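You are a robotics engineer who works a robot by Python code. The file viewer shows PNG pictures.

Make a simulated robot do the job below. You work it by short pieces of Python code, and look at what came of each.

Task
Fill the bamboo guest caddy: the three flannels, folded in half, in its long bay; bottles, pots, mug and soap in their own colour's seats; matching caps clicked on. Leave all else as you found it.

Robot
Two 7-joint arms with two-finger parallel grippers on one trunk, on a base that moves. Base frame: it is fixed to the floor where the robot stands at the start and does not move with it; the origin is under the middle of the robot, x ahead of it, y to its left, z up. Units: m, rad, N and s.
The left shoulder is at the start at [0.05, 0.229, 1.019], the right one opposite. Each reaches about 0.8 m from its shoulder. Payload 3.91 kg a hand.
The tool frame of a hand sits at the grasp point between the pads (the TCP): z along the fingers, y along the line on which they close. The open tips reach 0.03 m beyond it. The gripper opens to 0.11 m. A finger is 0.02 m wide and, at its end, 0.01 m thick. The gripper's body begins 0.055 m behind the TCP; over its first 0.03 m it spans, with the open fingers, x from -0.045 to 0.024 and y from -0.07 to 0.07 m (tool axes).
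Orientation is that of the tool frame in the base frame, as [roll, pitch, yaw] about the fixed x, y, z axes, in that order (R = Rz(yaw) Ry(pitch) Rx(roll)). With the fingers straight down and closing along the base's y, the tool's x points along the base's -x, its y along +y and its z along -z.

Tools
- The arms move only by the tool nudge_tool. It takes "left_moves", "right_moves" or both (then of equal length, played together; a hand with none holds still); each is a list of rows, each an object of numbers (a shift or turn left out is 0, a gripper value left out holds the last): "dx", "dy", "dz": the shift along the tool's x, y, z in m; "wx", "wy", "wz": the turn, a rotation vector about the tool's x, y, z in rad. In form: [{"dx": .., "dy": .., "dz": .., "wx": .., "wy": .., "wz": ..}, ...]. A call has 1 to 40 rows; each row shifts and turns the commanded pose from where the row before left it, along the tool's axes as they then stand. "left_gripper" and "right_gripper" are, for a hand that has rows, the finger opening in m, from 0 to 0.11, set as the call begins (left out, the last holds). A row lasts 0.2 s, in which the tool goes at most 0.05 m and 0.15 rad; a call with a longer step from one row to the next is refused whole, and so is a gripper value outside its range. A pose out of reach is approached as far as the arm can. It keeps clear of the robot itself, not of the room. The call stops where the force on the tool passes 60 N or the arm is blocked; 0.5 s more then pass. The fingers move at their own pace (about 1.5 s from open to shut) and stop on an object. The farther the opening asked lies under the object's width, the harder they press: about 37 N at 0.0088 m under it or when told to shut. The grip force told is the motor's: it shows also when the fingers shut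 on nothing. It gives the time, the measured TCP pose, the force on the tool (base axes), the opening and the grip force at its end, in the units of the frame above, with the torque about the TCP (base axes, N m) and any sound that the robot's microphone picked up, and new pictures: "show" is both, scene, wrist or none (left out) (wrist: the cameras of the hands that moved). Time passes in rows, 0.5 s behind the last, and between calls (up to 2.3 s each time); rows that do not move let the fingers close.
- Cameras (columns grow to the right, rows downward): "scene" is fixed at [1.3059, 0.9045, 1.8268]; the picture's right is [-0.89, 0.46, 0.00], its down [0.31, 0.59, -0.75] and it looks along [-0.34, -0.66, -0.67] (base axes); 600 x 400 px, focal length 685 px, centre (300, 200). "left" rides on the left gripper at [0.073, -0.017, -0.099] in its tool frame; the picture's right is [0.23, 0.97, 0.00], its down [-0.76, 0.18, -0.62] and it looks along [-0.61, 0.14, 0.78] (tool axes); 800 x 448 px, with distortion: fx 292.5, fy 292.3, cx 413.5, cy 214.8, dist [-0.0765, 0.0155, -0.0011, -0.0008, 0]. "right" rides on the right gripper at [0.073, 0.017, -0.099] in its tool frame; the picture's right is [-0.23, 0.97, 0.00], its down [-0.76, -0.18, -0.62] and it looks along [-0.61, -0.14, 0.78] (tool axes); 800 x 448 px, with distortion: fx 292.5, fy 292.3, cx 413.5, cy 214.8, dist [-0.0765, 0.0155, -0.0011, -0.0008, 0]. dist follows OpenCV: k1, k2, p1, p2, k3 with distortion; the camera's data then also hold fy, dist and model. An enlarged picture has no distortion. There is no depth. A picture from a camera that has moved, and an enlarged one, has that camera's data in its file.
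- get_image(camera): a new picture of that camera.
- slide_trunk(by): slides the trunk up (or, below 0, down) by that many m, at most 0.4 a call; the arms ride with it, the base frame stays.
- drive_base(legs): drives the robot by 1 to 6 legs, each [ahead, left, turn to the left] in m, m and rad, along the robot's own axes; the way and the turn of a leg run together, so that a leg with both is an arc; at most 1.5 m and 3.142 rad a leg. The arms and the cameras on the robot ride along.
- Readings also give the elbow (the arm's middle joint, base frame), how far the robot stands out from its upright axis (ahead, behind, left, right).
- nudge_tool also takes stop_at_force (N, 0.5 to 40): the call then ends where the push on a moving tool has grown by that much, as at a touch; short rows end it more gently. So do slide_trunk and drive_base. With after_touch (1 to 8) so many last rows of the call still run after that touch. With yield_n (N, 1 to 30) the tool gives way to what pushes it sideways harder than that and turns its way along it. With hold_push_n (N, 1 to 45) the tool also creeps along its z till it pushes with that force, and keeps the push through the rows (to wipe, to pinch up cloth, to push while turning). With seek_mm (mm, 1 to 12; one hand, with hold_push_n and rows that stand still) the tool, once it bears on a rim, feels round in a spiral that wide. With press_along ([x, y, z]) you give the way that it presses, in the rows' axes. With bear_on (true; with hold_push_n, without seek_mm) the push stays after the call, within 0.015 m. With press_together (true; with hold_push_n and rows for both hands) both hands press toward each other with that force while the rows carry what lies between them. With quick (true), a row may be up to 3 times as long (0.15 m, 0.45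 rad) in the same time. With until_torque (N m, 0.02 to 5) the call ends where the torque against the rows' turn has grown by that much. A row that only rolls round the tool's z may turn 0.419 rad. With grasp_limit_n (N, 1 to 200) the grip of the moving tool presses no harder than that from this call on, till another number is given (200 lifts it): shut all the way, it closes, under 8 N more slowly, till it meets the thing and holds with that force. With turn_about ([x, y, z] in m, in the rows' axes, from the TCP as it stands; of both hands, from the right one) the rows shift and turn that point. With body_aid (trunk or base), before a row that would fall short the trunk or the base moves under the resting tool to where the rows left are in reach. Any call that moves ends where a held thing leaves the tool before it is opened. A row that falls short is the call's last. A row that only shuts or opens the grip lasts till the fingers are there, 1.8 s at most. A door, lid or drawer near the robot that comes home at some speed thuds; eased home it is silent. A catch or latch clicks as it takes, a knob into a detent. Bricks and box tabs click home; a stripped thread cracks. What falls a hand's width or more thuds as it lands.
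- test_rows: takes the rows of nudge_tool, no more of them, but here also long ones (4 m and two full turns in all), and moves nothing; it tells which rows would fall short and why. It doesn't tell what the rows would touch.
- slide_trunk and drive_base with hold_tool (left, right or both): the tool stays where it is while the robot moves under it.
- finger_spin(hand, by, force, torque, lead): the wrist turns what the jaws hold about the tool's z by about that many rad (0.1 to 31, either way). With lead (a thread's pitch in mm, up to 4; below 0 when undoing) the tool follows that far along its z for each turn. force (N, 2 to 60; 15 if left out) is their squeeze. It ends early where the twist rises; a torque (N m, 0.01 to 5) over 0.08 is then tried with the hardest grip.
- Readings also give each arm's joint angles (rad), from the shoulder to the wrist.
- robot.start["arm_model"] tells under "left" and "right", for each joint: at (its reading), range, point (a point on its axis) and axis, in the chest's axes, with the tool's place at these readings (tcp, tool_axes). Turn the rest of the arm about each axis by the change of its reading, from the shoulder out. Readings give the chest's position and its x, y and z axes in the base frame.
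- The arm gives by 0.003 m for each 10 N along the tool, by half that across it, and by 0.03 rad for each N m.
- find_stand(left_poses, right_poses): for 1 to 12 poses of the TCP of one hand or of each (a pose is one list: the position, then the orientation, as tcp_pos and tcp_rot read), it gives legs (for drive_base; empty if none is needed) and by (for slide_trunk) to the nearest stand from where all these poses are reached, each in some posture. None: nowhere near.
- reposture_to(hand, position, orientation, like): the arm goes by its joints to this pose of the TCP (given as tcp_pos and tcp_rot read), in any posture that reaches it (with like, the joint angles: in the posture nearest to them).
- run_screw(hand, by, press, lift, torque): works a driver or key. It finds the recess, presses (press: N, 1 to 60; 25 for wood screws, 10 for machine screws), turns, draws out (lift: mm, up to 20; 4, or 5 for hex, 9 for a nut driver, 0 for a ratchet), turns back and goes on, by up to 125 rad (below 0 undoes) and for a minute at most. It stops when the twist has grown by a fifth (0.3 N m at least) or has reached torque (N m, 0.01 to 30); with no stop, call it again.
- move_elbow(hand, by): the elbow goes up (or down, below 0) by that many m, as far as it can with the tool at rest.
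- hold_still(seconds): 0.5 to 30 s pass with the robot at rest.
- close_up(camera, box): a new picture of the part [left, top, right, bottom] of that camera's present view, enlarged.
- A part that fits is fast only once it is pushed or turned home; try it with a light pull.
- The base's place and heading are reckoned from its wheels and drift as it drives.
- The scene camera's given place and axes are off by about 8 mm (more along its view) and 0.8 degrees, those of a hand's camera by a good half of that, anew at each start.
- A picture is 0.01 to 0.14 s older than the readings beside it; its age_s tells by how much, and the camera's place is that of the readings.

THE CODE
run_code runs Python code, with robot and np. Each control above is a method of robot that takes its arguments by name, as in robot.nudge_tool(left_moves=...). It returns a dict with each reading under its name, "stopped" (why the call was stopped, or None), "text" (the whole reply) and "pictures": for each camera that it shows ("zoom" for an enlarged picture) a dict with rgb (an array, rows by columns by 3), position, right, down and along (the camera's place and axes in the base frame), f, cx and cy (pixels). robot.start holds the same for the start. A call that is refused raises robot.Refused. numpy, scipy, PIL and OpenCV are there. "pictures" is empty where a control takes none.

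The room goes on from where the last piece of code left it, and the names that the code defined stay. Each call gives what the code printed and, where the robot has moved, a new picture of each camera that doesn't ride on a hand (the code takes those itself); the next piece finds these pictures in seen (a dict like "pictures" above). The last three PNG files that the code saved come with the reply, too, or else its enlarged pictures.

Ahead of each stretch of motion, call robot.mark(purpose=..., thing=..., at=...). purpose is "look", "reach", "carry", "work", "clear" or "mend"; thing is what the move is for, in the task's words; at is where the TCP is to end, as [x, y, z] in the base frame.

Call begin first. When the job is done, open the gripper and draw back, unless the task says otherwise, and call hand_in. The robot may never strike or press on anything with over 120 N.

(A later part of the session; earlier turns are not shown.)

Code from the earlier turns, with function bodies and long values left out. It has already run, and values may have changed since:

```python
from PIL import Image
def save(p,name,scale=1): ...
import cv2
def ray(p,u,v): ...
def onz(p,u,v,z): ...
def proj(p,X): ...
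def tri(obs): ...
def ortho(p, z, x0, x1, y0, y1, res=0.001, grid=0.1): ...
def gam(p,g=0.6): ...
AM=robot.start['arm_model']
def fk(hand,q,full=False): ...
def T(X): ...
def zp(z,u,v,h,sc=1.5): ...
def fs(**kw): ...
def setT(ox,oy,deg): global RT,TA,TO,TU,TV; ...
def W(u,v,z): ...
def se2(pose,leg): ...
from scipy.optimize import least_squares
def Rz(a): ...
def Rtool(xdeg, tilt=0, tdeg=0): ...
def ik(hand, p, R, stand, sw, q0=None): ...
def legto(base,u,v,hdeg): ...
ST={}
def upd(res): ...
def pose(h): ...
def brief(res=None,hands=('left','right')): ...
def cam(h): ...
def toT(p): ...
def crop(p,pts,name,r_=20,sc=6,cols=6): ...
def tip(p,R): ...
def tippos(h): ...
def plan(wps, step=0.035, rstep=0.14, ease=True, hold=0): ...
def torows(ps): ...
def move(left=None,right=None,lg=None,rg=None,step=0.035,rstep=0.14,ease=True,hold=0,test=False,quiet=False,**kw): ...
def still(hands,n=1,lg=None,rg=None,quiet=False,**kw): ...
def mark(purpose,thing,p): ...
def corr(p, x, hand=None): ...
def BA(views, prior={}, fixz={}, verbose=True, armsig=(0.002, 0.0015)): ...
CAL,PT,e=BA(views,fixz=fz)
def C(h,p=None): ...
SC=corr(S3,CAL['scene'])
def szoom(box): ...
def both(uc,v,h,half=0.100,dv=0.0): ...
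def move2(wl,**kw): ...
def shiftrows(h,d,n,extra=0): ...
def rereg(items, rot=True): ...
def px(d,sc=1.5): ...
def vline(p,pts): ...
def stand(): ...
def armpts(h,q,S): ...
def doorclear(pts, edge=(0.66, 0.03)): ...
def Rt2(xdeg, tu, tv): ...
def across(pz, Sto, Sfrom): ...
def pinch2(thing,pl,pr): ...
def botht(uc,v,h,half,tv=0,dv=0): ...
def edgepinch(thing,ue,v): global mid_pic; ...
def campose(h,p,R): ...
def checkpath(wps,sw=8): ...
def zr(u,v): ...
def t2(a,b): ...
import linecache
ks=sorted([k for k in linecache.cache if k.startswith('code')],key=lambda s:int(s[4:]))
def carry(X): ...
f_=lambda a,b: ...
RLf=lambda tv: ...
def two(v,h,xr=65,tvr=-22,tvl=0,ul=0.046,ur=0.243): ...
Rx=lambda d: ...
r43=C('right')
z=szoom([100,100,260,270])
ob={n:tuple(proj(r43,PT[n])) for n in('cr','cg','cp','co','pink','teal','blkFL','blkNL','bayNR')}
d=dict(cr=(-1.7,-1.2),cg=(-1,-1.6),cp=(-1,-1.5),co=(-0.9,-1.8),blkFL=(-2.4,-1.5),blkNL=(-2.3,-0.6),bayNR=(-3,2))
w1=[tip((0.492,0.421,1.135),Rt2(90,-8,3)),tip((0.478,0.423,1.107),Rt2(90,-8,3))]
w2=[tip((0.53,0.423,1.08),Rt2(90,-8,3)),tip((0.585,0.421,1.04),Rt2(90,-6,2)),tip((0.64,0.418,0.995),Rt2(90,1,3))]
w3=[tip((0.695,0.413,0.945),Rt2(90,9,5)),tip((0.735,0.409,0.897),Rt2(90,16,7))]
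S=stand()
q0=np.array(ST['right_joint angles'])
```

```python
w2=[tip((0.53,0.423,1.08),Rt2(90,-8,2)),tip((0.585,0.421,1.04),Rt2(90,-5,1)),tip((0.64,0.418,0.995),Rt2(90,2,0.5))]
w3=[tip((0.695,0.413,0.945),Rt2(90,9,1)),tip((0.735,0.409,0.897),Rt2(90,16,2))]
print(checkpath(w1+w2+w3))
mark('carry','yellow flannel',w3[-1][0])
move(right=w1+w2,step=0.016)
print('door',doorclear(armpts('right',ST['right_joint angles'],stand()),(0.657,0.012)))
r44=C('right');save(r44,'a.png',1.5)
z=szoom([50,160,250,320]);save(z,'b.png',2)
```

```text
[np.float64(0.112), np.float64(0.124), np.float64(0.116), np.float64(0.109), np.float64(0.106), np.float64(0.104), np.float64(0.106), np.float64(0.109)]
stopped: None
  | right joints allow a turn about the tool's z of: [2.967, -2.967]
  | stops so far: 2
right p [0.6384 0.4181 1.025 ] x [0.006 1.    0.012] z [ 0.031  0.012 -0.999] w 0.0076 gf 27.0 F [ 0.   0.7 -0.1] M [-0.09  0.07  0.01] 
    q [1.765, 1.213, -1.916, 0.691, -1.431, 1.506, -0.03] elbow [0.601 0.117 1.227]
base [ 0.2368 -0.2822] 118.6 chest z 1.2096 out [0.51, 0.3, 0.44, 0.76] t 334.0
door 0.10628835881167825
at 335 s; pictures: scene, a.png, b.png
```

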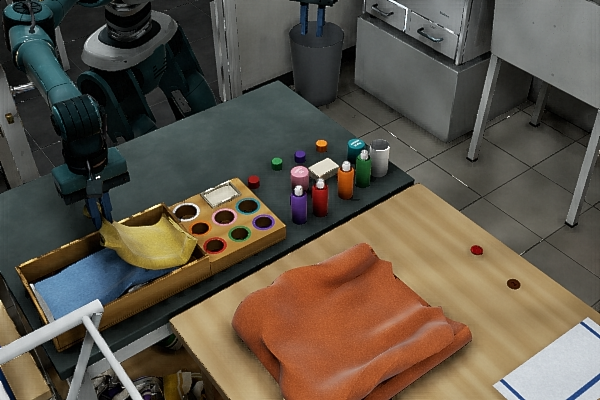

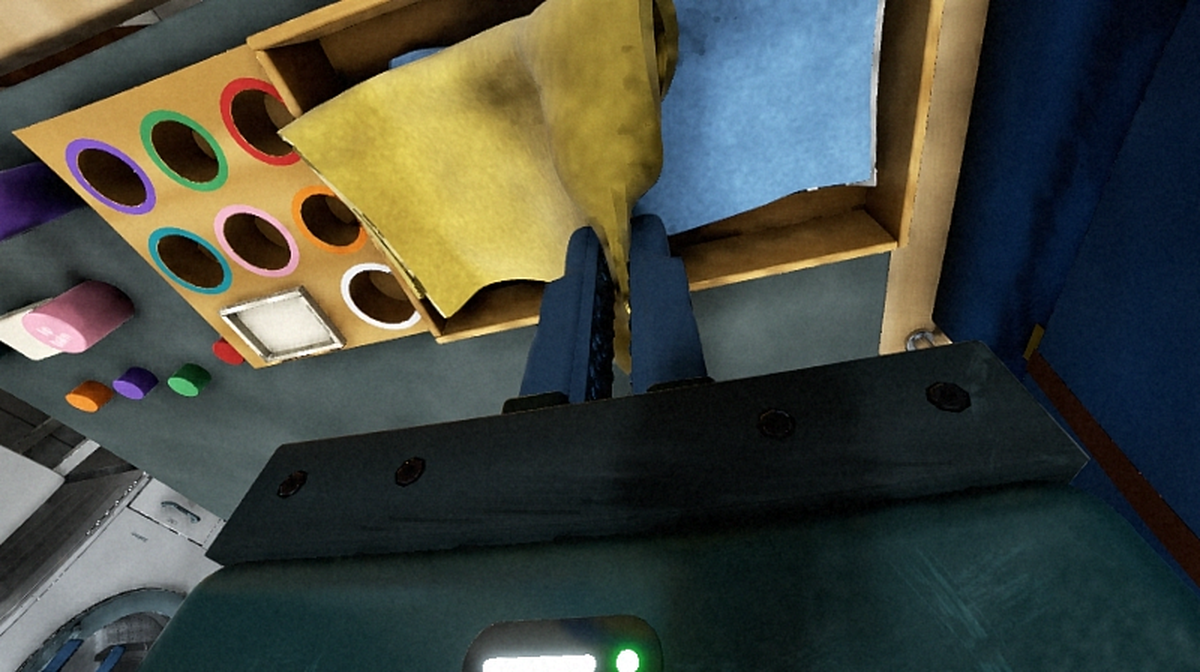

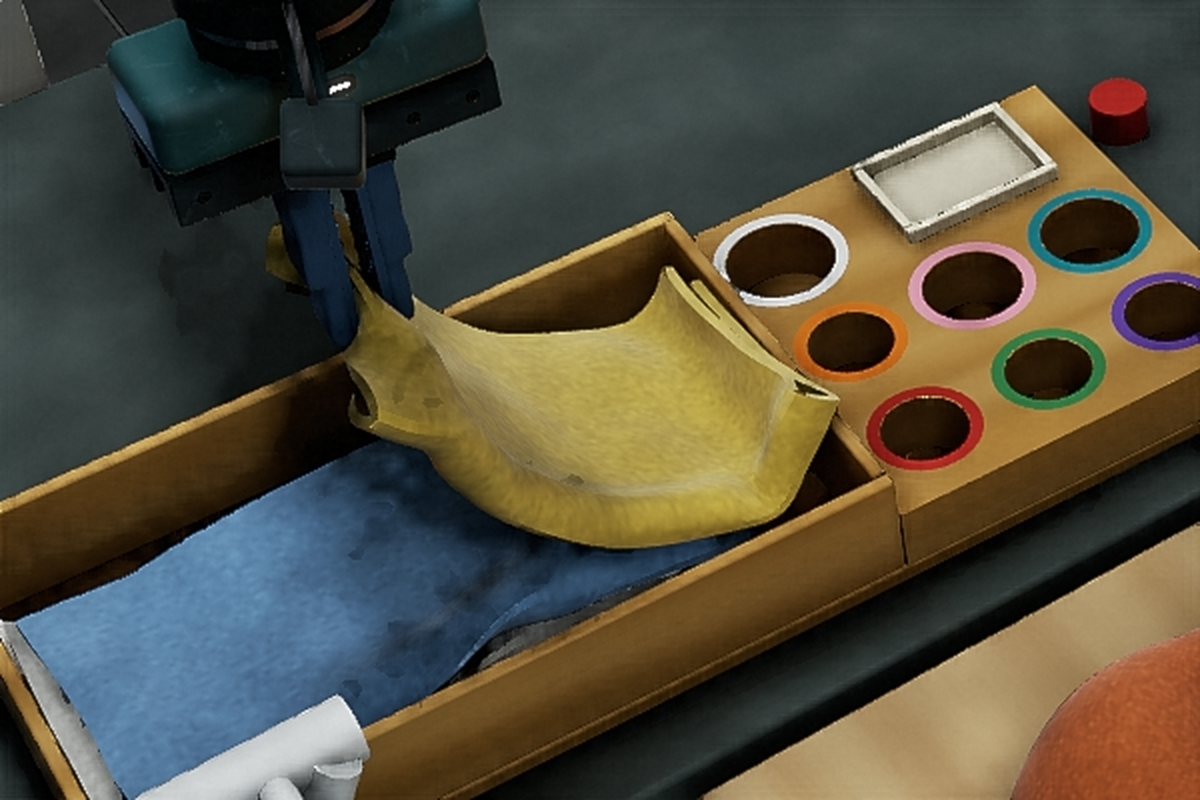

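```python
w3=[tip((0.695,0.415,0.945),Rt2(90,9,1)),tip((0.733,0.411,0.897),Rt2(90,16,2))]
mark('carry','yellow flannel',w3[-1][0])
move(right=w3,step=0.014)
print('door',doorclear(armpts('right',ST['right_joint angles'],stand()),(0.657,0.012)))
r44=C('right');save(r44,'a.png',1.5)
z=szoom([20,200,220,350]);save(z,'b.png',2)
Image.fromarray(np.vstack([ortho(r44,0.885,0.48,0.84,0.32,0.53,0.0004,0.05),ortho(z,0.885,0.48,0.84,0.32,0.53,0.0004,0.05)])).save('c.png')
```

```text
stopped: None
  | right joints allow a turn about the tool's z of: [3.142, -2.793]
  | stops so far: 2
right p [0.7251 0.4095 0.926 ] x [-0.008  0.999  0.037] z [ 0.28   0.038 -0.959] w 0.0073 gf 25.7 F [-0.1  0.6  1.4] M [-0.09  0.17 -0.02] 
    q [1.445, 1.176, -1.965, 0.518, -1.431, 1.201, -0.117] elbow [0.594 0.123 1.185]
base [ 0.2368 -0.2822] 118.6 chest z 1.2096 out [0.51, 0.3, 0.44, 0.81] t 337.1
door 0.11481263547536585
at 338 s; pictures: scene, a.png, b.png, c.png
```

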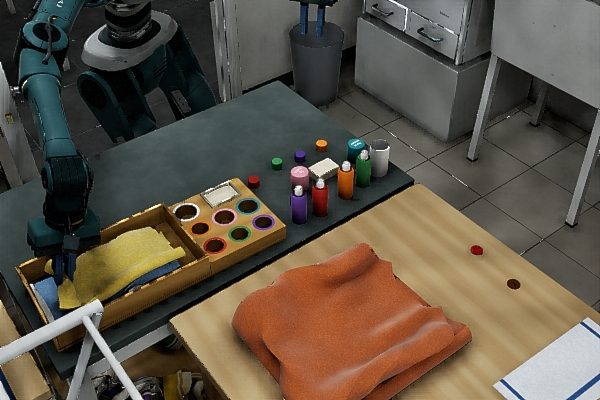

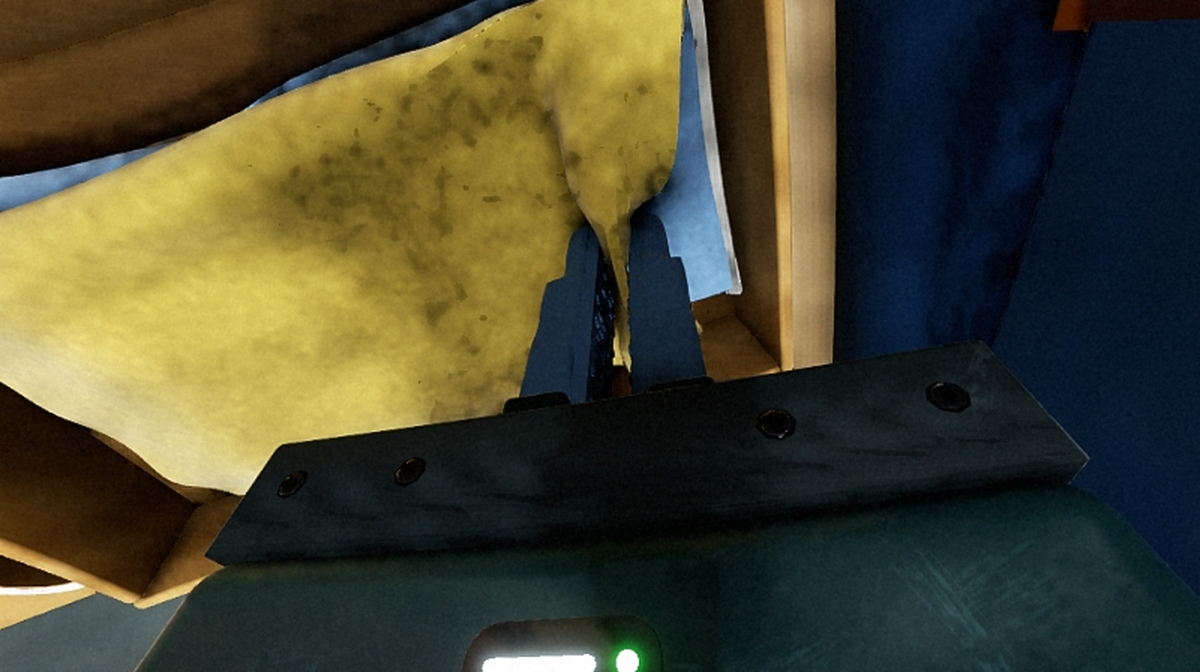

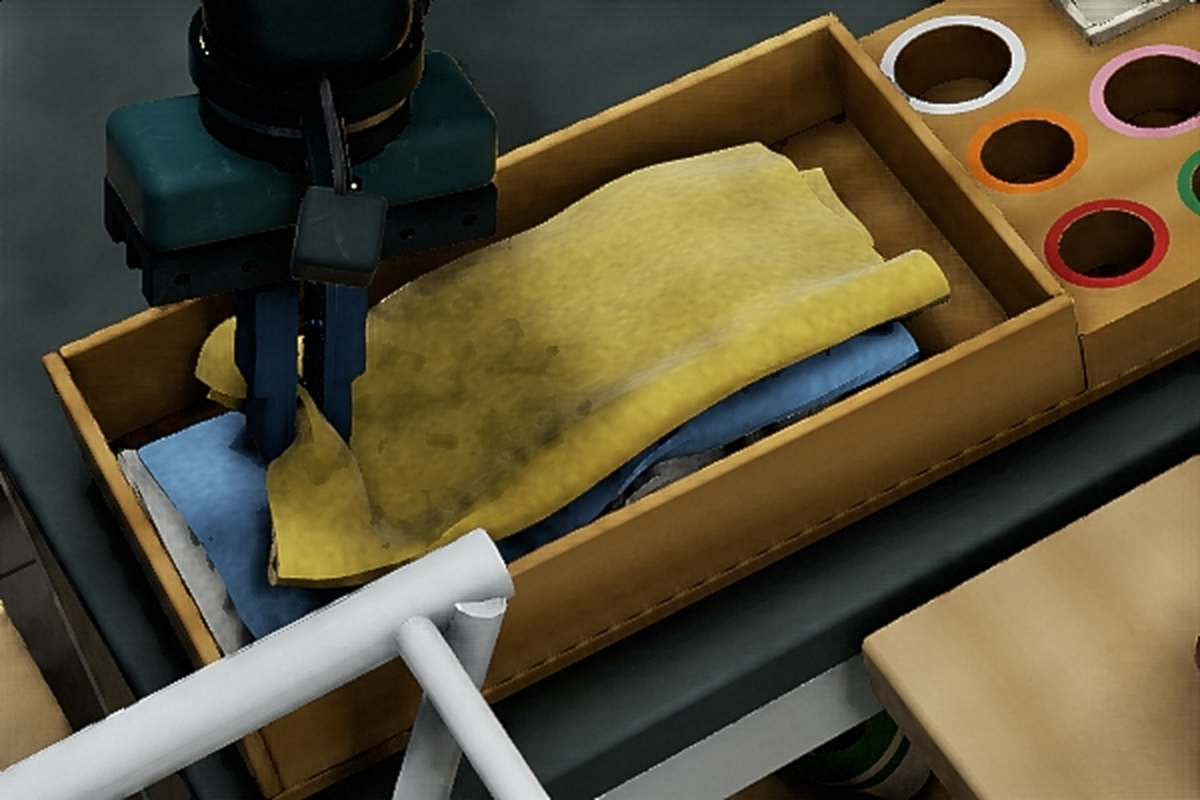

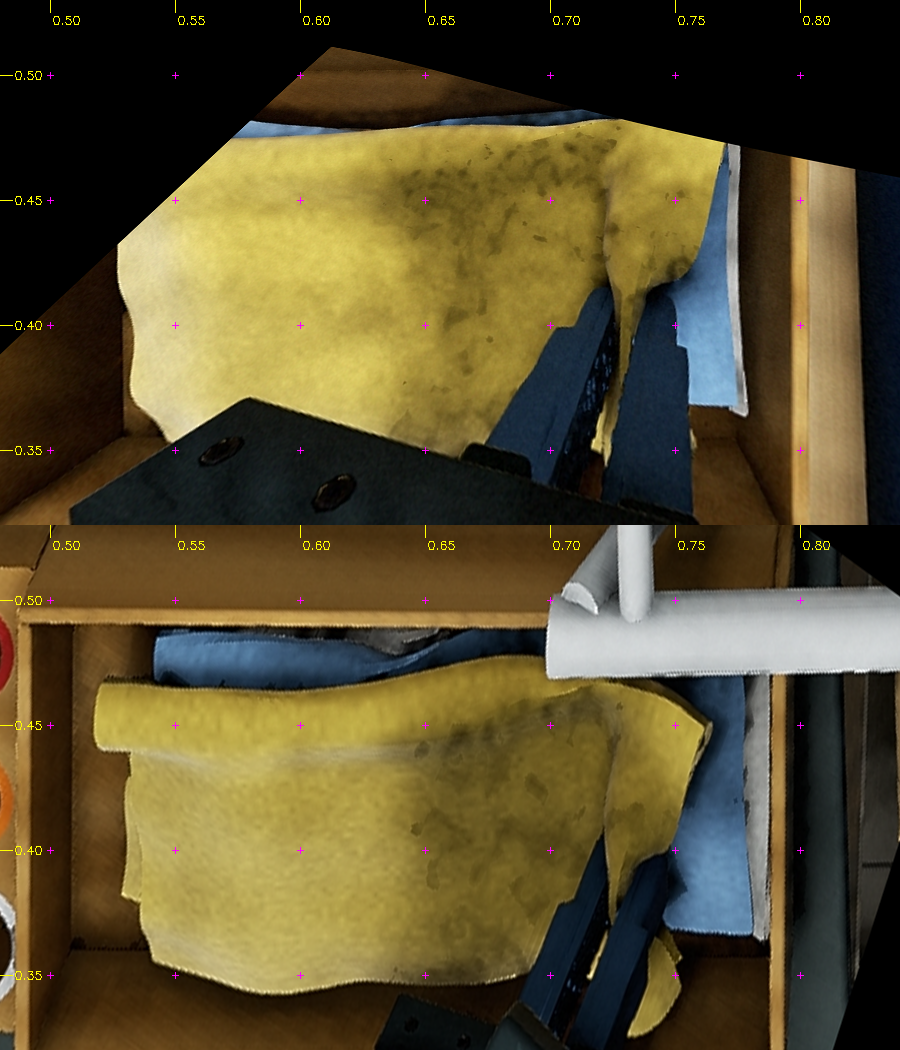

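```python
tg=dict(bp=(0.27,0.488,0.905),br=(0.22,0.495,0.905),bo=(0.145,0.485,0.905),bg=(0.09,0.477,0.905),bgU=(0.09,0.477,0.97),mug=(0.041,0.465,0.90),mugU=(0.041,0.465,0.96),teal=(0.055,0.401,0.88),sr=(0.463,0.483,0.91),srU=(0.463,0.483,0.99),sw=(0.463,0.363,0.905),cr=(0.289,0.341,0.857),cg=(0.213,0.318,0.857))
for S in[(0.15,-0.281,135,1.18),(0.16,-0.281,140,1.17),(0.18,-0.281,145,1.17),(0.19,-0.281,150,1.17),(0.16,-0.281,145,1.17)]:
    q0=np.array(ST['right_joint angles']);o=[]
    for n,P in tg.items():
        q,e,er,el=ik('right',*tip(P,Rtool(90)),S,8,q0)
        o.append('%s e%.0f q2 %.2f q4 %.2f d%.2f'%(n,e*1000,q[1],q[3],doorclear(armpts('right',q,S),(0.657,0.012))))
    print(S,' | '.join(o));print()
```

```text
(0.15, -0.281, 135, 1.18) bp e0 q2 1.18 q4 0.83 d0.33 | br e0 q2 1.04 q4 0.73 d0.35 | bo e0 q2 0.90 q4 0.70 d0.37 | bg e0 q2 0.76 q4 0.61 d0.37 | bgU e0 q2 0.78 q4 0.65 d0.37 | mug e0 q2 0.63 q4 0.51 d0.37 | mugU e0 q2 0.65 q4 0.56 d0.37 | teal e0 q2 0.90 q4 1.11 d0.37 | sr e0 q2 1.36 q4 0.54 d0.28 | srU e0 q2 1.36 q4 0.56 d0.28 | sw e0 q2 1.87 q4 1.43 d0.13 | cr e0 q2 1.64 q4 1.68 d0.21 | cg e0 q2 1.46 q4 1.76 d0.25

(0.16, -0.281, 140, 1.17) bp e0 q2 1.33 q4 0.93 d0.32 | br e0 q2 1.20 q4 0.85 d0.35 | bo e0 q2 1.06 q4 0.83 d0.37 | bg e0 q2 0.93 q4 0.77 d0.38 | bgU e0 q2 0.94 q4 0.78 d0.38 | mug e0 q2 0.81 q4 0.70 d0.38 | mugU e0 q2 0.82 q4 0.72 d0.38 | teal e0 q2 1.03 q4 1.21 d0.37 | sr e0 q2 1.52 q4 0.65 d0.27 | srU e1 q2 1.48 q4 0.63 d0.28 | sw e0 q2 2.00 q4 1.47 d0.13 | cr e0 q2 1.77 q4 1.73 d0.20 | cg e0 q2 1.62 q4 1.82 d0.25

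(0.18, -0.281, 145, 1.17) bp e0 q2 1.44 q4 1.00 d0.32 | br e0 q2 1.32 q4 0.92 d0.34 | bo e0 q2 1.18 q4 0.91 d0.37 | bg e0 q2 1.05 q4 0.84 d0.38 | bgU e0 q2 1.05 q4 0.86 d0.38 | mug e0 q2 0.93 q4 0.78 d0.38 | mugU e0 q2 0.94 q4 0.80 d0.38 | teal e0 q2 1.13 q4 1.25 d0.37 | sr e0 q2 1.67 q4 0.75 d0.26 | srU e0 q2 1.72 q4 0.75 d0.26 | sw e0 q2 2.12 q4 1.51 d0.13 | cr e0 q2 1.87 q4 1.77 d0.20 | cg e0 q2 1.71 q4 1.85 d0.25

(0.19, -0.281, 150, 1.17) bp e0 q2 1.58 q4 1.05 d0.32 | br e0 q2 1.45 q4 0.99 d0.35 | bo e0 q2 1.31 q4 0.98 d0.37 | bg e0 q2 1.19 q4 0.93 d0.38 | bgU e0 q2 1.19 q4 0.94 d0.38 | mug e0 q2 1.07 q4 0.88 d0.39 | mugU e0 q2 1.08 q4 0.89 d0.39 | teal e0 q2 1.26 q4 1.31 d0.38 | sr e0 q2 1.79 q4 0.79 d0.26 | srU e0 q2 1.82 q4 0.79 d0.26 | sw e0 q2 2.23 q4 1.52 d0.13 | cr e0 q2 1.99 q4 1.80 d0.20 | cg e0 q2 1.83 q4 1.89 d0.25

(0.16, -0.281, 145, 1.17) bp e0 q2 1.48 q4 1.00 d0.33 | br e0 q2 1.36 q4 0.94 d0.36 | bo e0 q2 1.23 q4 0.94 d0.38 | bg e0 q2 1.11 q4 0.90 d0.39 | bgU e0 q2 1.11 q4 0.91 d0.39 | mug e0 q2 1.00 q4 0.85 d0.40 | mugU e0 q2 1.00 q4 0.87 d0.40 | teal e0 q2 1.19 q4 1.30 d0.38 | sr e0 q2 1.66 q4 0.67 d0.28 | srU e0 q2 1.71 q4 0.67 d0.28 | sw e0 q2 2.13 q4 1.47 d0.14 | cr e0 q2 1.91 q4 1.77 d0.20 | cg e0 q2 1.77 q4 1.86 d0.25
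at 338 s; pictures: none, as the robot has not moved
```

```python
print(np.array(AM['right']['axis']).round(3));print(np.array(AM['right']['point']).round(3));print(AM['right']['at'])
print({k:v for k,v in robot.start.items() if 'out' in k or 'chest' in k})
S=stand()
for Sn in[(0.15,-0.281,135,1.21),(0.17,-0.281,130,1.21)]:
  def A_(P,R=Rtool(90)): return across(tip(P,R),Sn,S)
  for path in[[(0.3,0.45,1.0),(0.463,0.363,0.97),(0.463,0.363,0.905)],[(0.3,0.45,1.0),(0.289,0.341,0.90),(0.289,0.341,0.857),(0.30,0.35,0.97),(0.463,0.483,0.98)]]:
    move(right=[tip((0.7,0.41,0.97),Rt2(90,10,2))]+[A_(P) for P in path],step=0.045,test=True)
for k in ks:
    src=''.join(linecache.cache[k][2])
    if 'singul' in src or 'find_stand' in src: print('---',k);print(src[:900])
```

```text
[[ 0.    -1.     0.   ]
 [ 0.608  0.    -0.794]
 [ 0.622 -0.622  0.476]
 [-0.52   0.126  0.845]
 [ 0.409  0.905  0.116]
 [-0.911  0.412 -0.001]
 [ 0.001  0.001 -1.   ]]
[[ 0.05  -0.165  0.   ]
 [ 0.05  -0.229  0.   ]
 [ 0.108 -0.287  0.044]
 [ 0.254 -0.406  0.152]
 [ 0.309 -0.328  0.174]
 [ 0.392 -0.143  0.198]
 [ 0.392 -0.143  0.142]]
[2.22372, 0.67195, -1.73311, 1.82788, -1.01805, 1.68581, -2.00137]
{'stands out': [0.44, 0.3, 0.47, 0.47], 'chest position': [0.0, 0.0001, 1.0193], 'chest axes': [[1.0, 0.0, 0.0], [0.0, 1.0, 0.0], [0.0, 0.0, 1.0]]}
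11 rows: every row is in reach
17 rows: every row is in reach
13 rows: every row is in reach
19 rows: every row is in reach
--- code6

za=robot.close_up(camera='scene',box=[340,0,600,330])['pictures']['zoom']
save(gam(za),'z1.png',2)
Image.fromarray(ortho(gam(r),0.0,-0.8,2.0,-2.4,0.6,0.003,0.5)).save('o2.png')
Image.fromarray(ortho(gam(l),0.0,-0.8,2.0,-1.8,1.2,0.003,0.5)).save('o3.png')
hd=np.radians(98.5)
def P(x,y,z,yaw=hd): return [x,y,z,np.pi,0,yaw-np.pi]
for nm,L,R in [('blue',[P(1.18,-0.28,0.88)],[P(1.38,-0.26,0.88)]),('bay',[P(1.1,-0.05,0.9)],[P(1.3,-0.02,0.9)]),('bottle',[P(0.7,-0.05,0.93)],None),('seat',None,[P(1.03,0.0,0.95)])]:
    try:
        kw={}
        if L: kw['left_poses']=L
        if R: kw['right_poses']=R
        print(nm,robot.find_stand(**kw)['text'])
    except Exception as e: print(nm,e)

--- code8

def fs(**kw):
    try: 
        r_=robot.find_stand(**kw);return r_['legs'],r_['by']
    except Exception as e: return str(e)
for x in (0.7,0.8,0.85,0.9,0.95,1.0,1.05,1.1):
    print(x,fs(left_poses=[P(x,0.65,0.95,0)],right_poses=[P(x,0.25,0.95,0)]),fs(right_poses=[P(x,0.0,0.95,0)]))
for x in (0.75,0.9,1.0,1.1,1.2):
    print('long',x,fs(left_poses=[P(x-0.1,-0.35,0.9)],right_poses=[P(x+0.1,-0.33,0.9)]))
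at 338 s; pictures: scene
```

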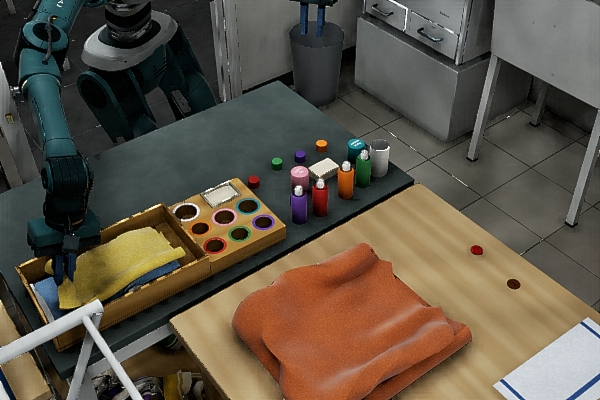

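```python
for n,uv in dict(wall1=(245,90),wall2=(290,70),bin_=(320,100),cab1=(356,82),cab2=(452,140),frame=(228,100)).items(): print(n,onz(SC,*uv,0.0).round(2))
Sn=(0.15,-0.281,135,1.21)
print(armpts('left',ST['left_joint angles'],Sn).round(2))
q0=np.array(ST['right_joint angles'])
for n,P in tg.items():
    q,e,er,el=ik('right',*tip(P,Rtool(90)),Sn,8,q0);print(n,round(e*1000),q.round(2))
```

```text
wall1 [-0.55 -1.15  0.  ]
wall2 [-0.83 -1.17  0.  ]
bin_ [-0.79 -0.86  0.  ]
cab1 [-1.03 -0.88  0.  ]
cab2 [-1.07 -0.26  0.  ]
frame [-0.44 -1.13 -0.  ]
[[-0.   -0.36  1.21]
 [-0.05 -0.41  1.21]
 [-0.14 -0.39  1.23]
 [-0.34 -0.33  1.29]
 [-0.32 -0.23  1.26]
 [-0.25 -0.05  1.21]
 [-0.25 -0.04  1.15]
 [-0.23 -0.03  1.02]]
bp 0 [ 1.36  1.15 -1.56  0.79 -1.5   1.38  0.42]
br 0 [ 1.4   1.02 -1.6   0.69 -1.49  1.39  0.45]
bo 0 [ 1.43  0.88 -1.64  0.66 -1.49  1.39  0.57]
bg 0 [ 1.44  0.74 -1.65  0.56 -1.48  1.39  0.61]
bgU 0 [ 1.59  0.78 -1.72  0.64 -1.45  1.49  0.65]
mug 0 [ 1.43  0.59 -1.66  0.44 -1.47  1.39  0.63]
mugU 0 [ 1.56  0.65 -1.71  0.55 -1.45  1.48  0.68]
teal 0 [ 1.4   0.88 -1.67  1.08 -1.56  1.32  0.99]
sr 0 [ 1.17  1.32 -1.35  0.48 -1.47  1.41 -0.07]
srU 0 [ 1.77  1.38 -1.9   0.57 -1.44  1.53 -0.03]
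sw 0 [ 1.73  1.87 -1.94  1.4  -1.58  1.35  0.33]
cr 0 [ 2.14  1.58 -2.57  1.64 -1.61  1.15  0.86]
cg 0 [ 0.76  1.42 -1.09  1.72 -1.73  1.27  1.08]
at 338 s; pictures: none, as the robot has not moved
```

```python
Rr=Rt2(90,16,2)
SA=(0.15,-0.281,135,1.21)
hov=tip((0.275,0.475,1.01),Rtool(90))
pre=across(hov,SA,stand());print(pre)
wr=[tip((0.741,0.414,0.938),Rt2(90,15,1.5)),tip((0.68,0.412,0.99),Rt2(84,6,0.5)),pre];print(checkpath(wr))
mark('clear','yellow flannel',pre[0])
move(right=[tip((0.736,0.413,0.900),Rr),tip((0.740,0.414,0.905),Rr)],rg=0.036,step=0.002,ease=False,quiet=True)
move(right=wr,step=0.025,rg=0.046)
r45=C('right');save(r45,'a.png',1.5)
z=szoom([20,200,220,350]);save(z,'b.png',2)
Image.fromarray(np.vstack([ortho(r45,0.885,0.48,0.84,0.32,0.53,0.0004,0.05),ortho(z,0.885,0.48,0.84,0.32,0.53,0.0004,0.05)])).save('c.png')
```

```text
(array([0.5684, 0.4075, 1.04  ]), array([[ 0.2805,  0.9599,  0.    ],
       [ 0.9599, -0.2805,  0.    ],
       [ 0.    ,  0.    , -1.    ]]))
[np.float64(0.109), np.float64(0.116), np.float64(0.103), np.float64(0.096), np.float64(0.098), np.float64(0.098)]
stopped: None
  | right joints allow a turn about the tool's z of: [2.443, -3.491]
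  | stops so far: 2
right p [0.5683 0.408  1.0396] x [0.283 0.959 0.   ] z [-0.002  0.    -1.   ] w 0.0462 gf 0.0 F [0.3 0.8 0. ] M [-0.1   0.04 -0.01] 
    q [1.838, 1.243, -1.913, 0.962, -1.449, 1.546, 0.49] elbow [0.61  0.11  1.234]
base [ 0.2368 -0.2822] 118.6 chest z 1.21 out [0.51, 0.3, 0.44, 0.72] t 341.6
at 342 s; pictures: scene, a.png, b.png, c.png
```

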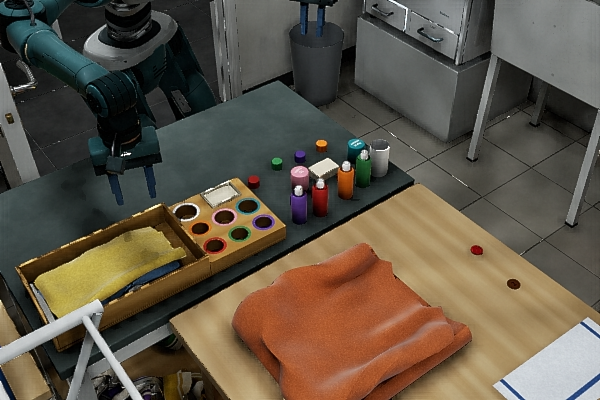

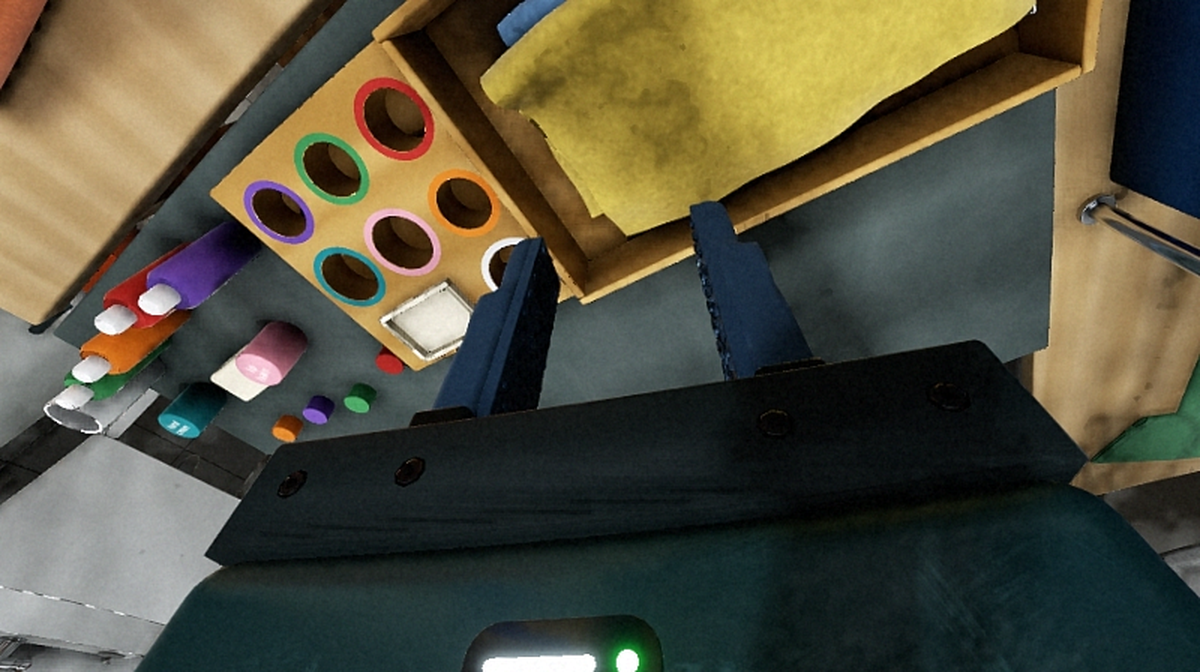

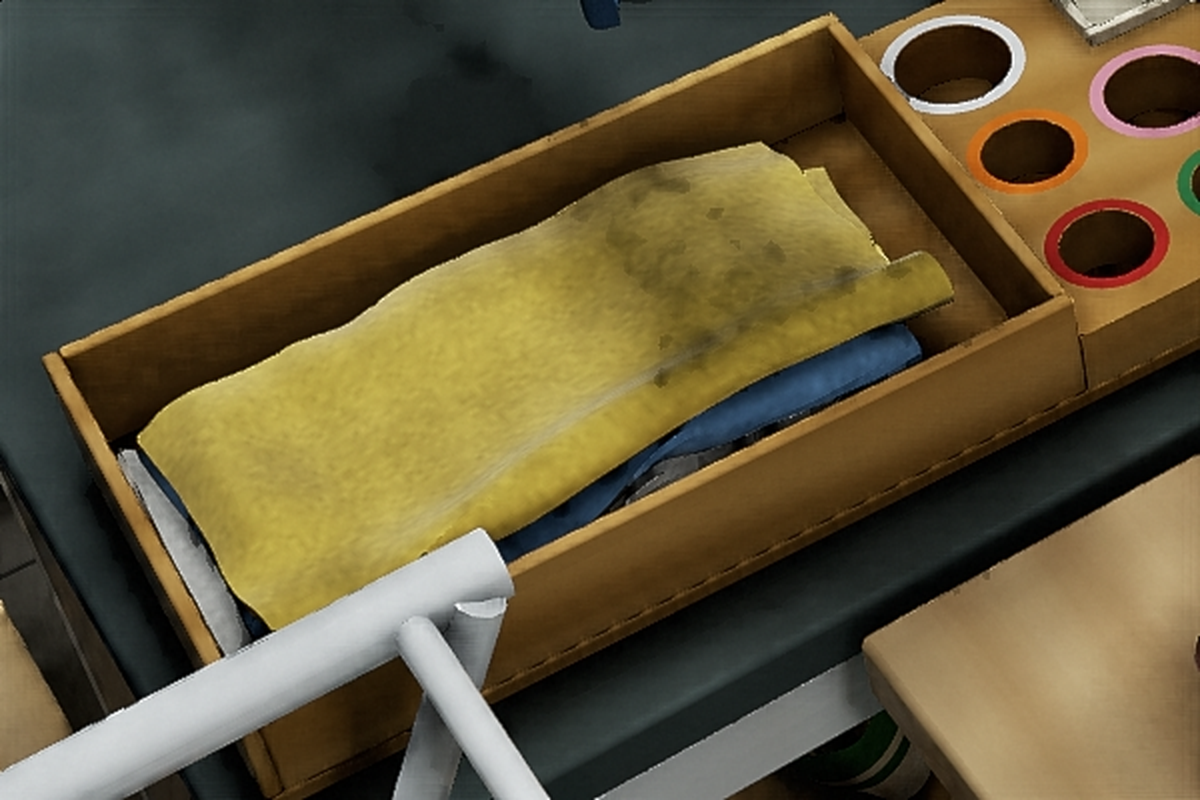

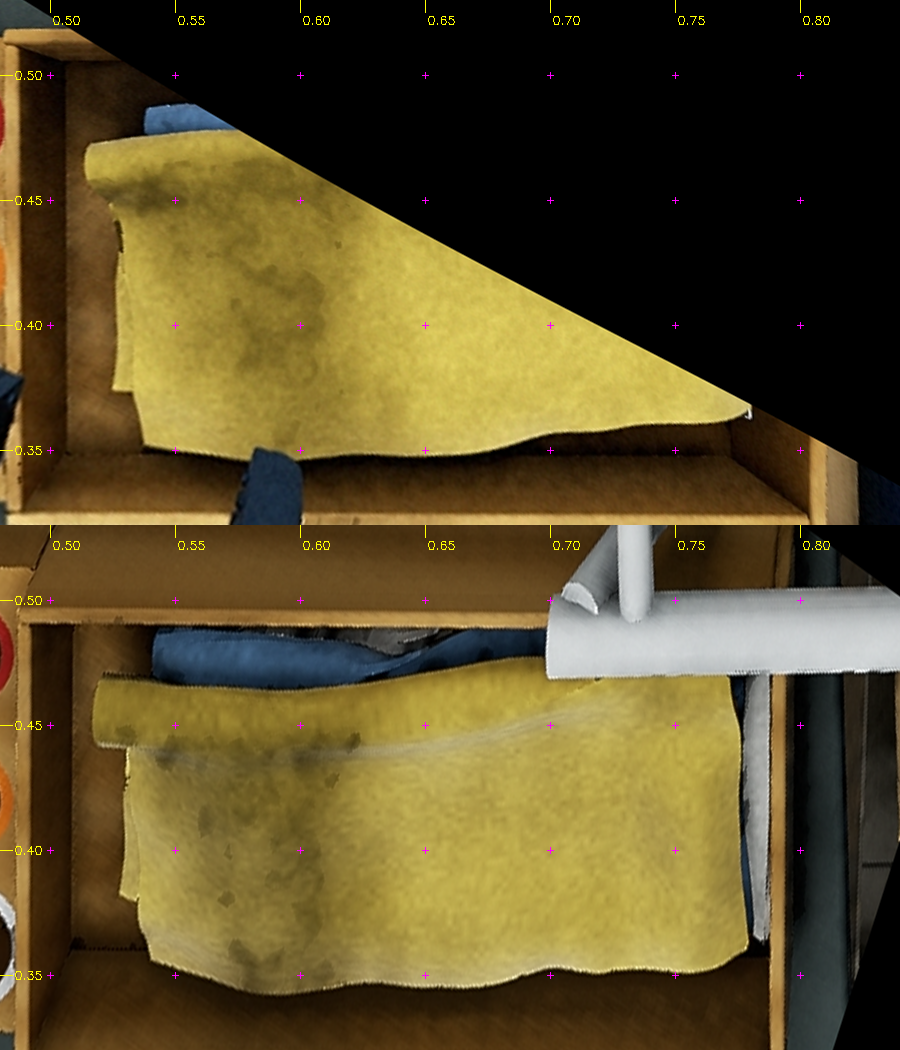

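```python
mark('reach','purple bottle',hov[0])
lg=legto(ST['robot x, y, heading'],0.15,-0.283,135);print(lg)
res=upd(robot.drive_base(legs=[lg]));brief(res,('right',))
r46=C('right');save(r46,'a.png',1.5)
names=('cr','cg','cp','co','pink','teal','blkFL','blkNL','bayFL','mug')
ob={n:tuple(proj(r46,PT[n])) for n in names}
print({n:np.round(np.array(v)*1.5) for n,v in ob.items()})
crop(r46,ob,'c.png',20,5,5)
```

```text
[0.05151395845858584, 0.07021152421581395, 0.28564392636744484]
stopped: None
  | stops so far: 2
right p [0.2754 0.4728 1.0398] x [0.002 1.    0.   ] z [-0.004  0.    -1.   ] w 0.0462 gf 0.0 F [-0.   0.6  0. ] M [-0.08  0.   -0.01] 
    q [1.838, 1.244, -1.913, 0.962, -1.449, 1.546, 0.489] elbow [0.399 0.198 1.234]
base [ 0.1501 -0.2854] 134.8 chest z 1.2097 out [0.51, 0.3, 0.44, 0.72] t 343.3
{'cr': array([681., 299.]), 'cg': array([593., 338.]), 'cp': array([525., 340.]), 'co': array([458., 356.]), 'pink': array([554., 267.]), 'teal': array([353., 315.]), 'blkFL': array([696.,  29.]), 'blkNL': array([729., 312.]), 'bayFL': array([1093.,  -56.]), 'mug': array([251., 267.])}
at 343 s; pictures: scene, a.png, c.png
```

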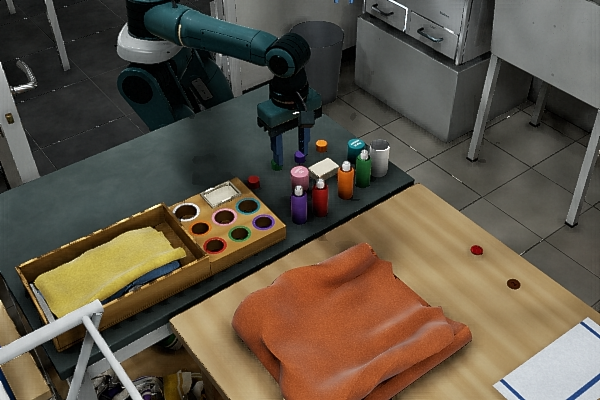

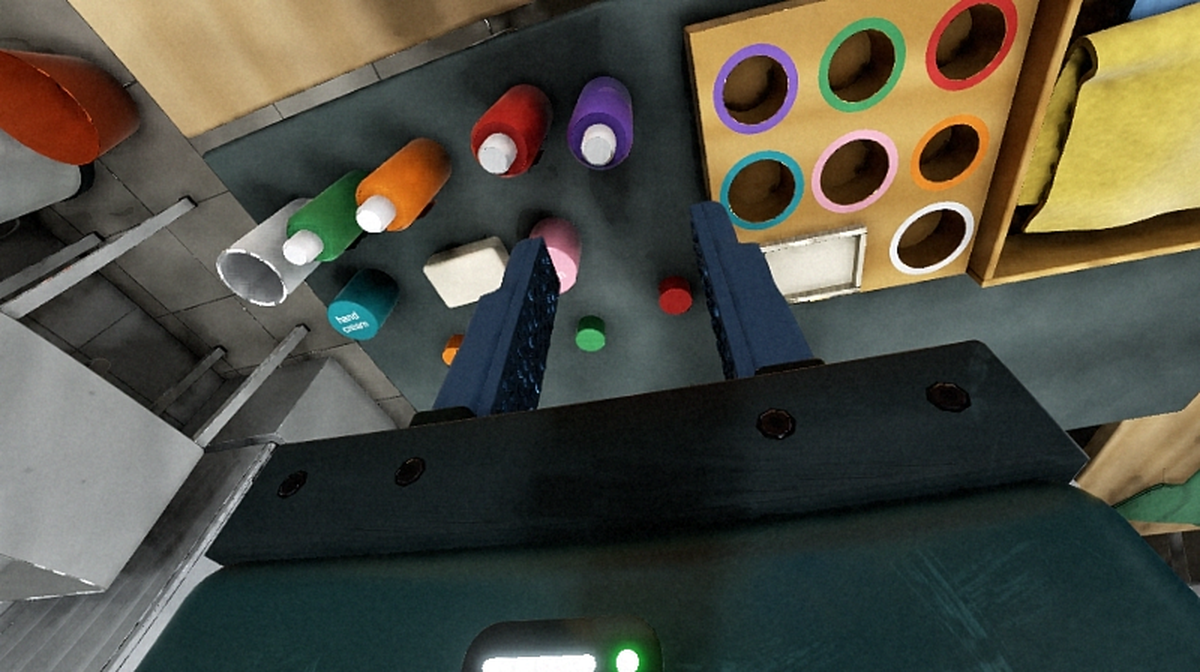

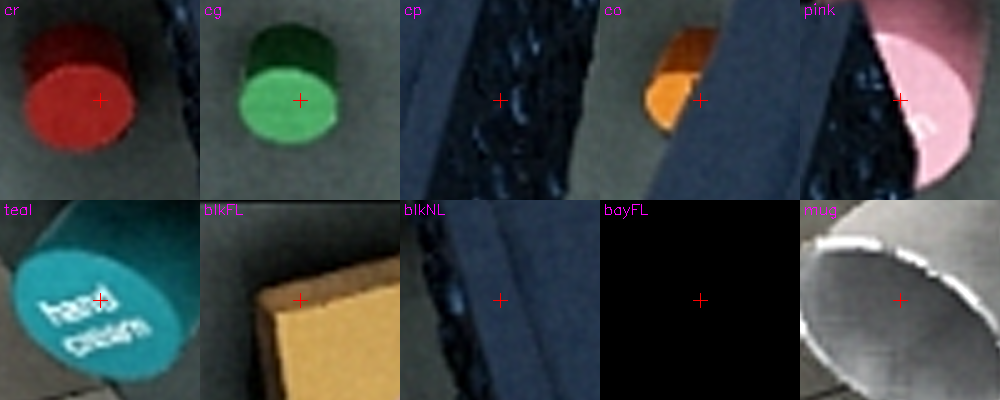

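```python
d=dict(cr=(-4.2,1.6),cg=(-2.4,1.2),teal=(0,3),blkFL=(-5,2.4))
rereg([(r46,{n:tuple(np.array(ob[n])+d[n]) for n in d})])
print(tippos('right'),stand()); print(CAL)
def Z(box,h='right'): return C(h,robot.close_up(camera=h,box=[int(b) for b in box])['pictures']['zoom'])
r46=C('right');zs=Z([440,0,720,210]);zb=Z([130,30,440,220])
save(zs,'a.png',1.5);save(zb,'b.png',1.5)
```

```text
shift [-0.0022 -0.0012  0.0068] res [ 1.6 -0.2  0.4  0.3 -1.2 -0.4 -0.5  0.5  0.3]
[0.2794 0.4741 1.0098] (np.float64(0.14866716414842104), np.float64(-0.2813161911723487), np.float64(134.5600303640785), np.float64(1.2097))
{'left': array([ 0.004 , -0.0019, -0.0021,  0.0024,  0.003 ,  0.0051]), 'right': array([-0.0067, -0.0039, -0.0023, -0.0013,  0.0055, -0.    ]), 'scene': array([-0.0037, -0.018 ,  0.0068,  0.0571,  0.002 , -0.002 ])}
at 343 s; pictures: a.png, b.png
```

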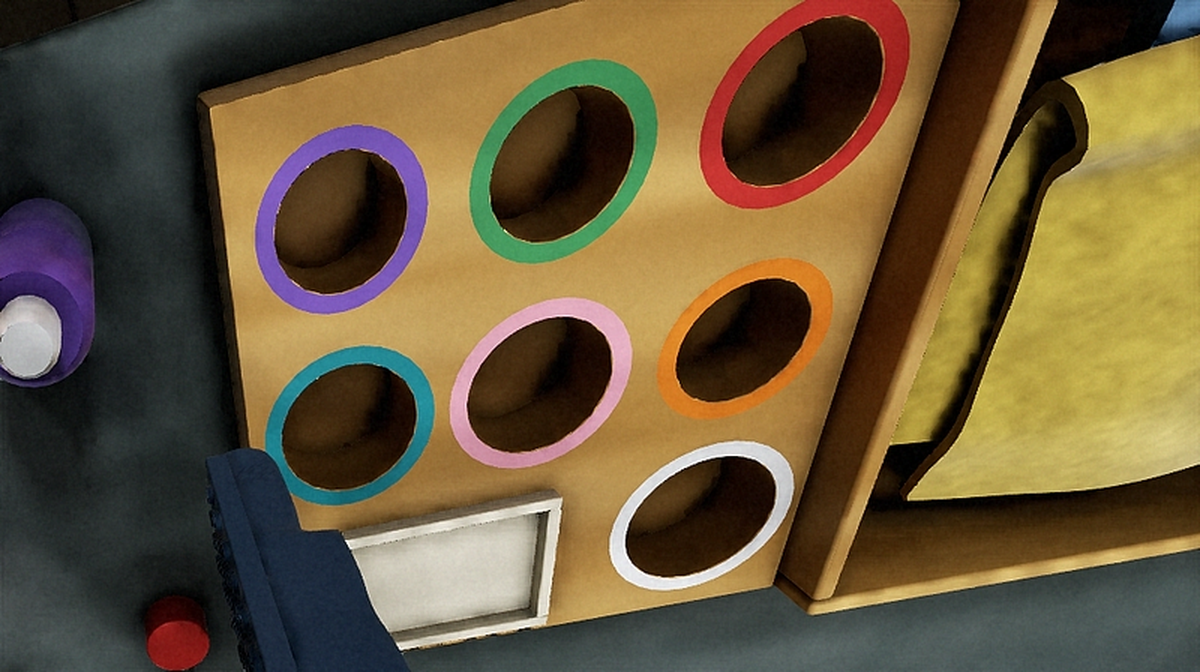

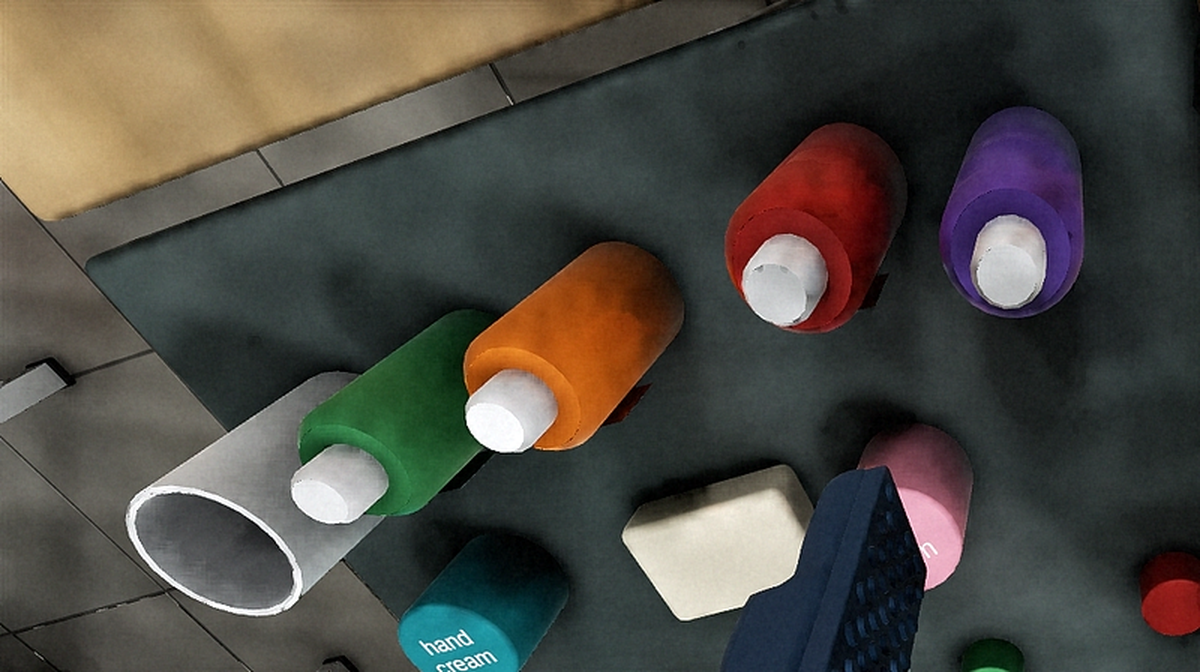

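```python
from scipy.ndimage import map_coordinates,gaussian_filter1d
def circ(x,y,z,r,a=None):
    a=np.linspace(0,2*np.pi,90) if a is None else a
    return np.stack([x+r*np.cos(a),y+r*np.sin(a),np.full(len(a),z)],1)
def fitc(p,x,y,z,r,a0=0,a1=360,w=0.002,fixr=False,it=3,n=72,quiet=True):
    im=cv2.GaussianBlur(cv2.cvtColor(p['rgb'],cv2.COLOR_RGB2LAB).astype(np.float32),(0,0),0.8)
    a=np.radians(np.linspace(a0,a1,n,endpoint=False));H,Wd=im.shape[:2]
    for k in range(it):
        ds=np.linspace(-w,w,41);pts=[]
        uv=np.stack([proj(p,circ(x,y,z,r+d,a)) for d in ds],1)
        pr=np.stack([map_coordinates(im[...,c],[uv[...,1],uv[...,0]],order=1,mode='nearest') for c in range(3)],-1)
        g=np.linalg.norm(gaussian_filter1d(pr,1.2,axis=1,order=1)*[0.7,1,1],axis=-1)
        ok=(uv[...,0].min(1)>1)&(uv[...,0].max(1)<Wd-2)&(uv[...,1].min(1)>1)&(uv[...,1].max(1)<H-2)
        j=g.argmax(1);rr=r+ds[j];P=np.stack([x+rr*np.cos(a),y+rr*np.sin(a)],1)[ok]
        f=lambda t:np.linalg.norm(P-t[:2],axis=1)-(r if fixr else t[2])
        o=least_squares(f,[x,y,r],loss='cauchy',f_scale=0.00015,x_scale=0.001);x,y=o.x[:2];r=r if fixr else o.x[2]
        w=max(w*0.6,0.0008)
    return np.array([x,y,z,r]),float(np.median(np.abs(o.fun))),int(ok.sum())
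def draw(p,cs,name,scale=1.5,box=None):
    im=np.ascontiguousarray(np.array(Image.fromarray(p['rgb']).resize((int(p['rgb'].shape[1]*scale),int(p['rgb'].shape[0]*scale)),Image.LANCZOS)))
    for c in cs:
        uv=(proj(p,circ(*c))+0.5)*scale-0.5
        for q in uv[::2]: cv2.circle(im,(int(round(q[0]*8)),int(round(q[1]*8))),6,(0,255,255),-1,cv2.LINE_AA,3)
    Image.fromarray(im).save(name)
cen=dict(purple=(341,219),green=(563,161),red=(805,97),teal=(350,425),pink=(541,383),orange=(745,338),white=(702,515))
SEAT={};cs=[]
for n,uv in cen.items():
    X=onz(zs,uv[0]/1.5,uv[1]/1.5,0.883)
    r0=0.0215 if n in('purple','green','red','orange') else 0.0245
    co,e,k=fitc(zs,X[0],X[1],0.883,r0,w=0.003);ci,e2,k2=fitc(zs,co[0],co[1],0.883,co[3]-0.0048,w=0.0018)
    print(n,co.round(4),round(e*1e3,2),ci.round(4),round(e2*1e3,2));SEAT[n]=ci;cs+=[co,ci]
draw(zs,cs,'a.png')
```

```text
purple [0.3533 0.48   0.883  0.0229] 0.04 [0.3532 0.4802 0.883  0.0175] 0.08
green [0.4099 0.48   0.883  0.023 ] 0.06 [0.4097 0.4801 0.883  0.0176] 0.07
red [0.4668 0.48   0.883  0.023 ] 0.06 [0.4665 0.4801 0.883  0.0176] 0.07
teal [0.3533 0.4208 0.883  0.0259] 0.09 [0.3531 0.421  0.883  0.0205] 0.11
pink [0.4097 0.4207 0.883  0.026 ] 0.06 [0.4096 0.4207 0.883  0.0206] 0.09
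orange [0.4659 0.4235 0.883  0.0201] 0.2 [0.4662 0.4229 0.883  0.0156] 0.41
white [0.4661 0.3614 0.883  0.0227] 0.11 [0.4656 0.3621 0.883  0.0173] 0.34
at 343 s; pictures: a.png
```

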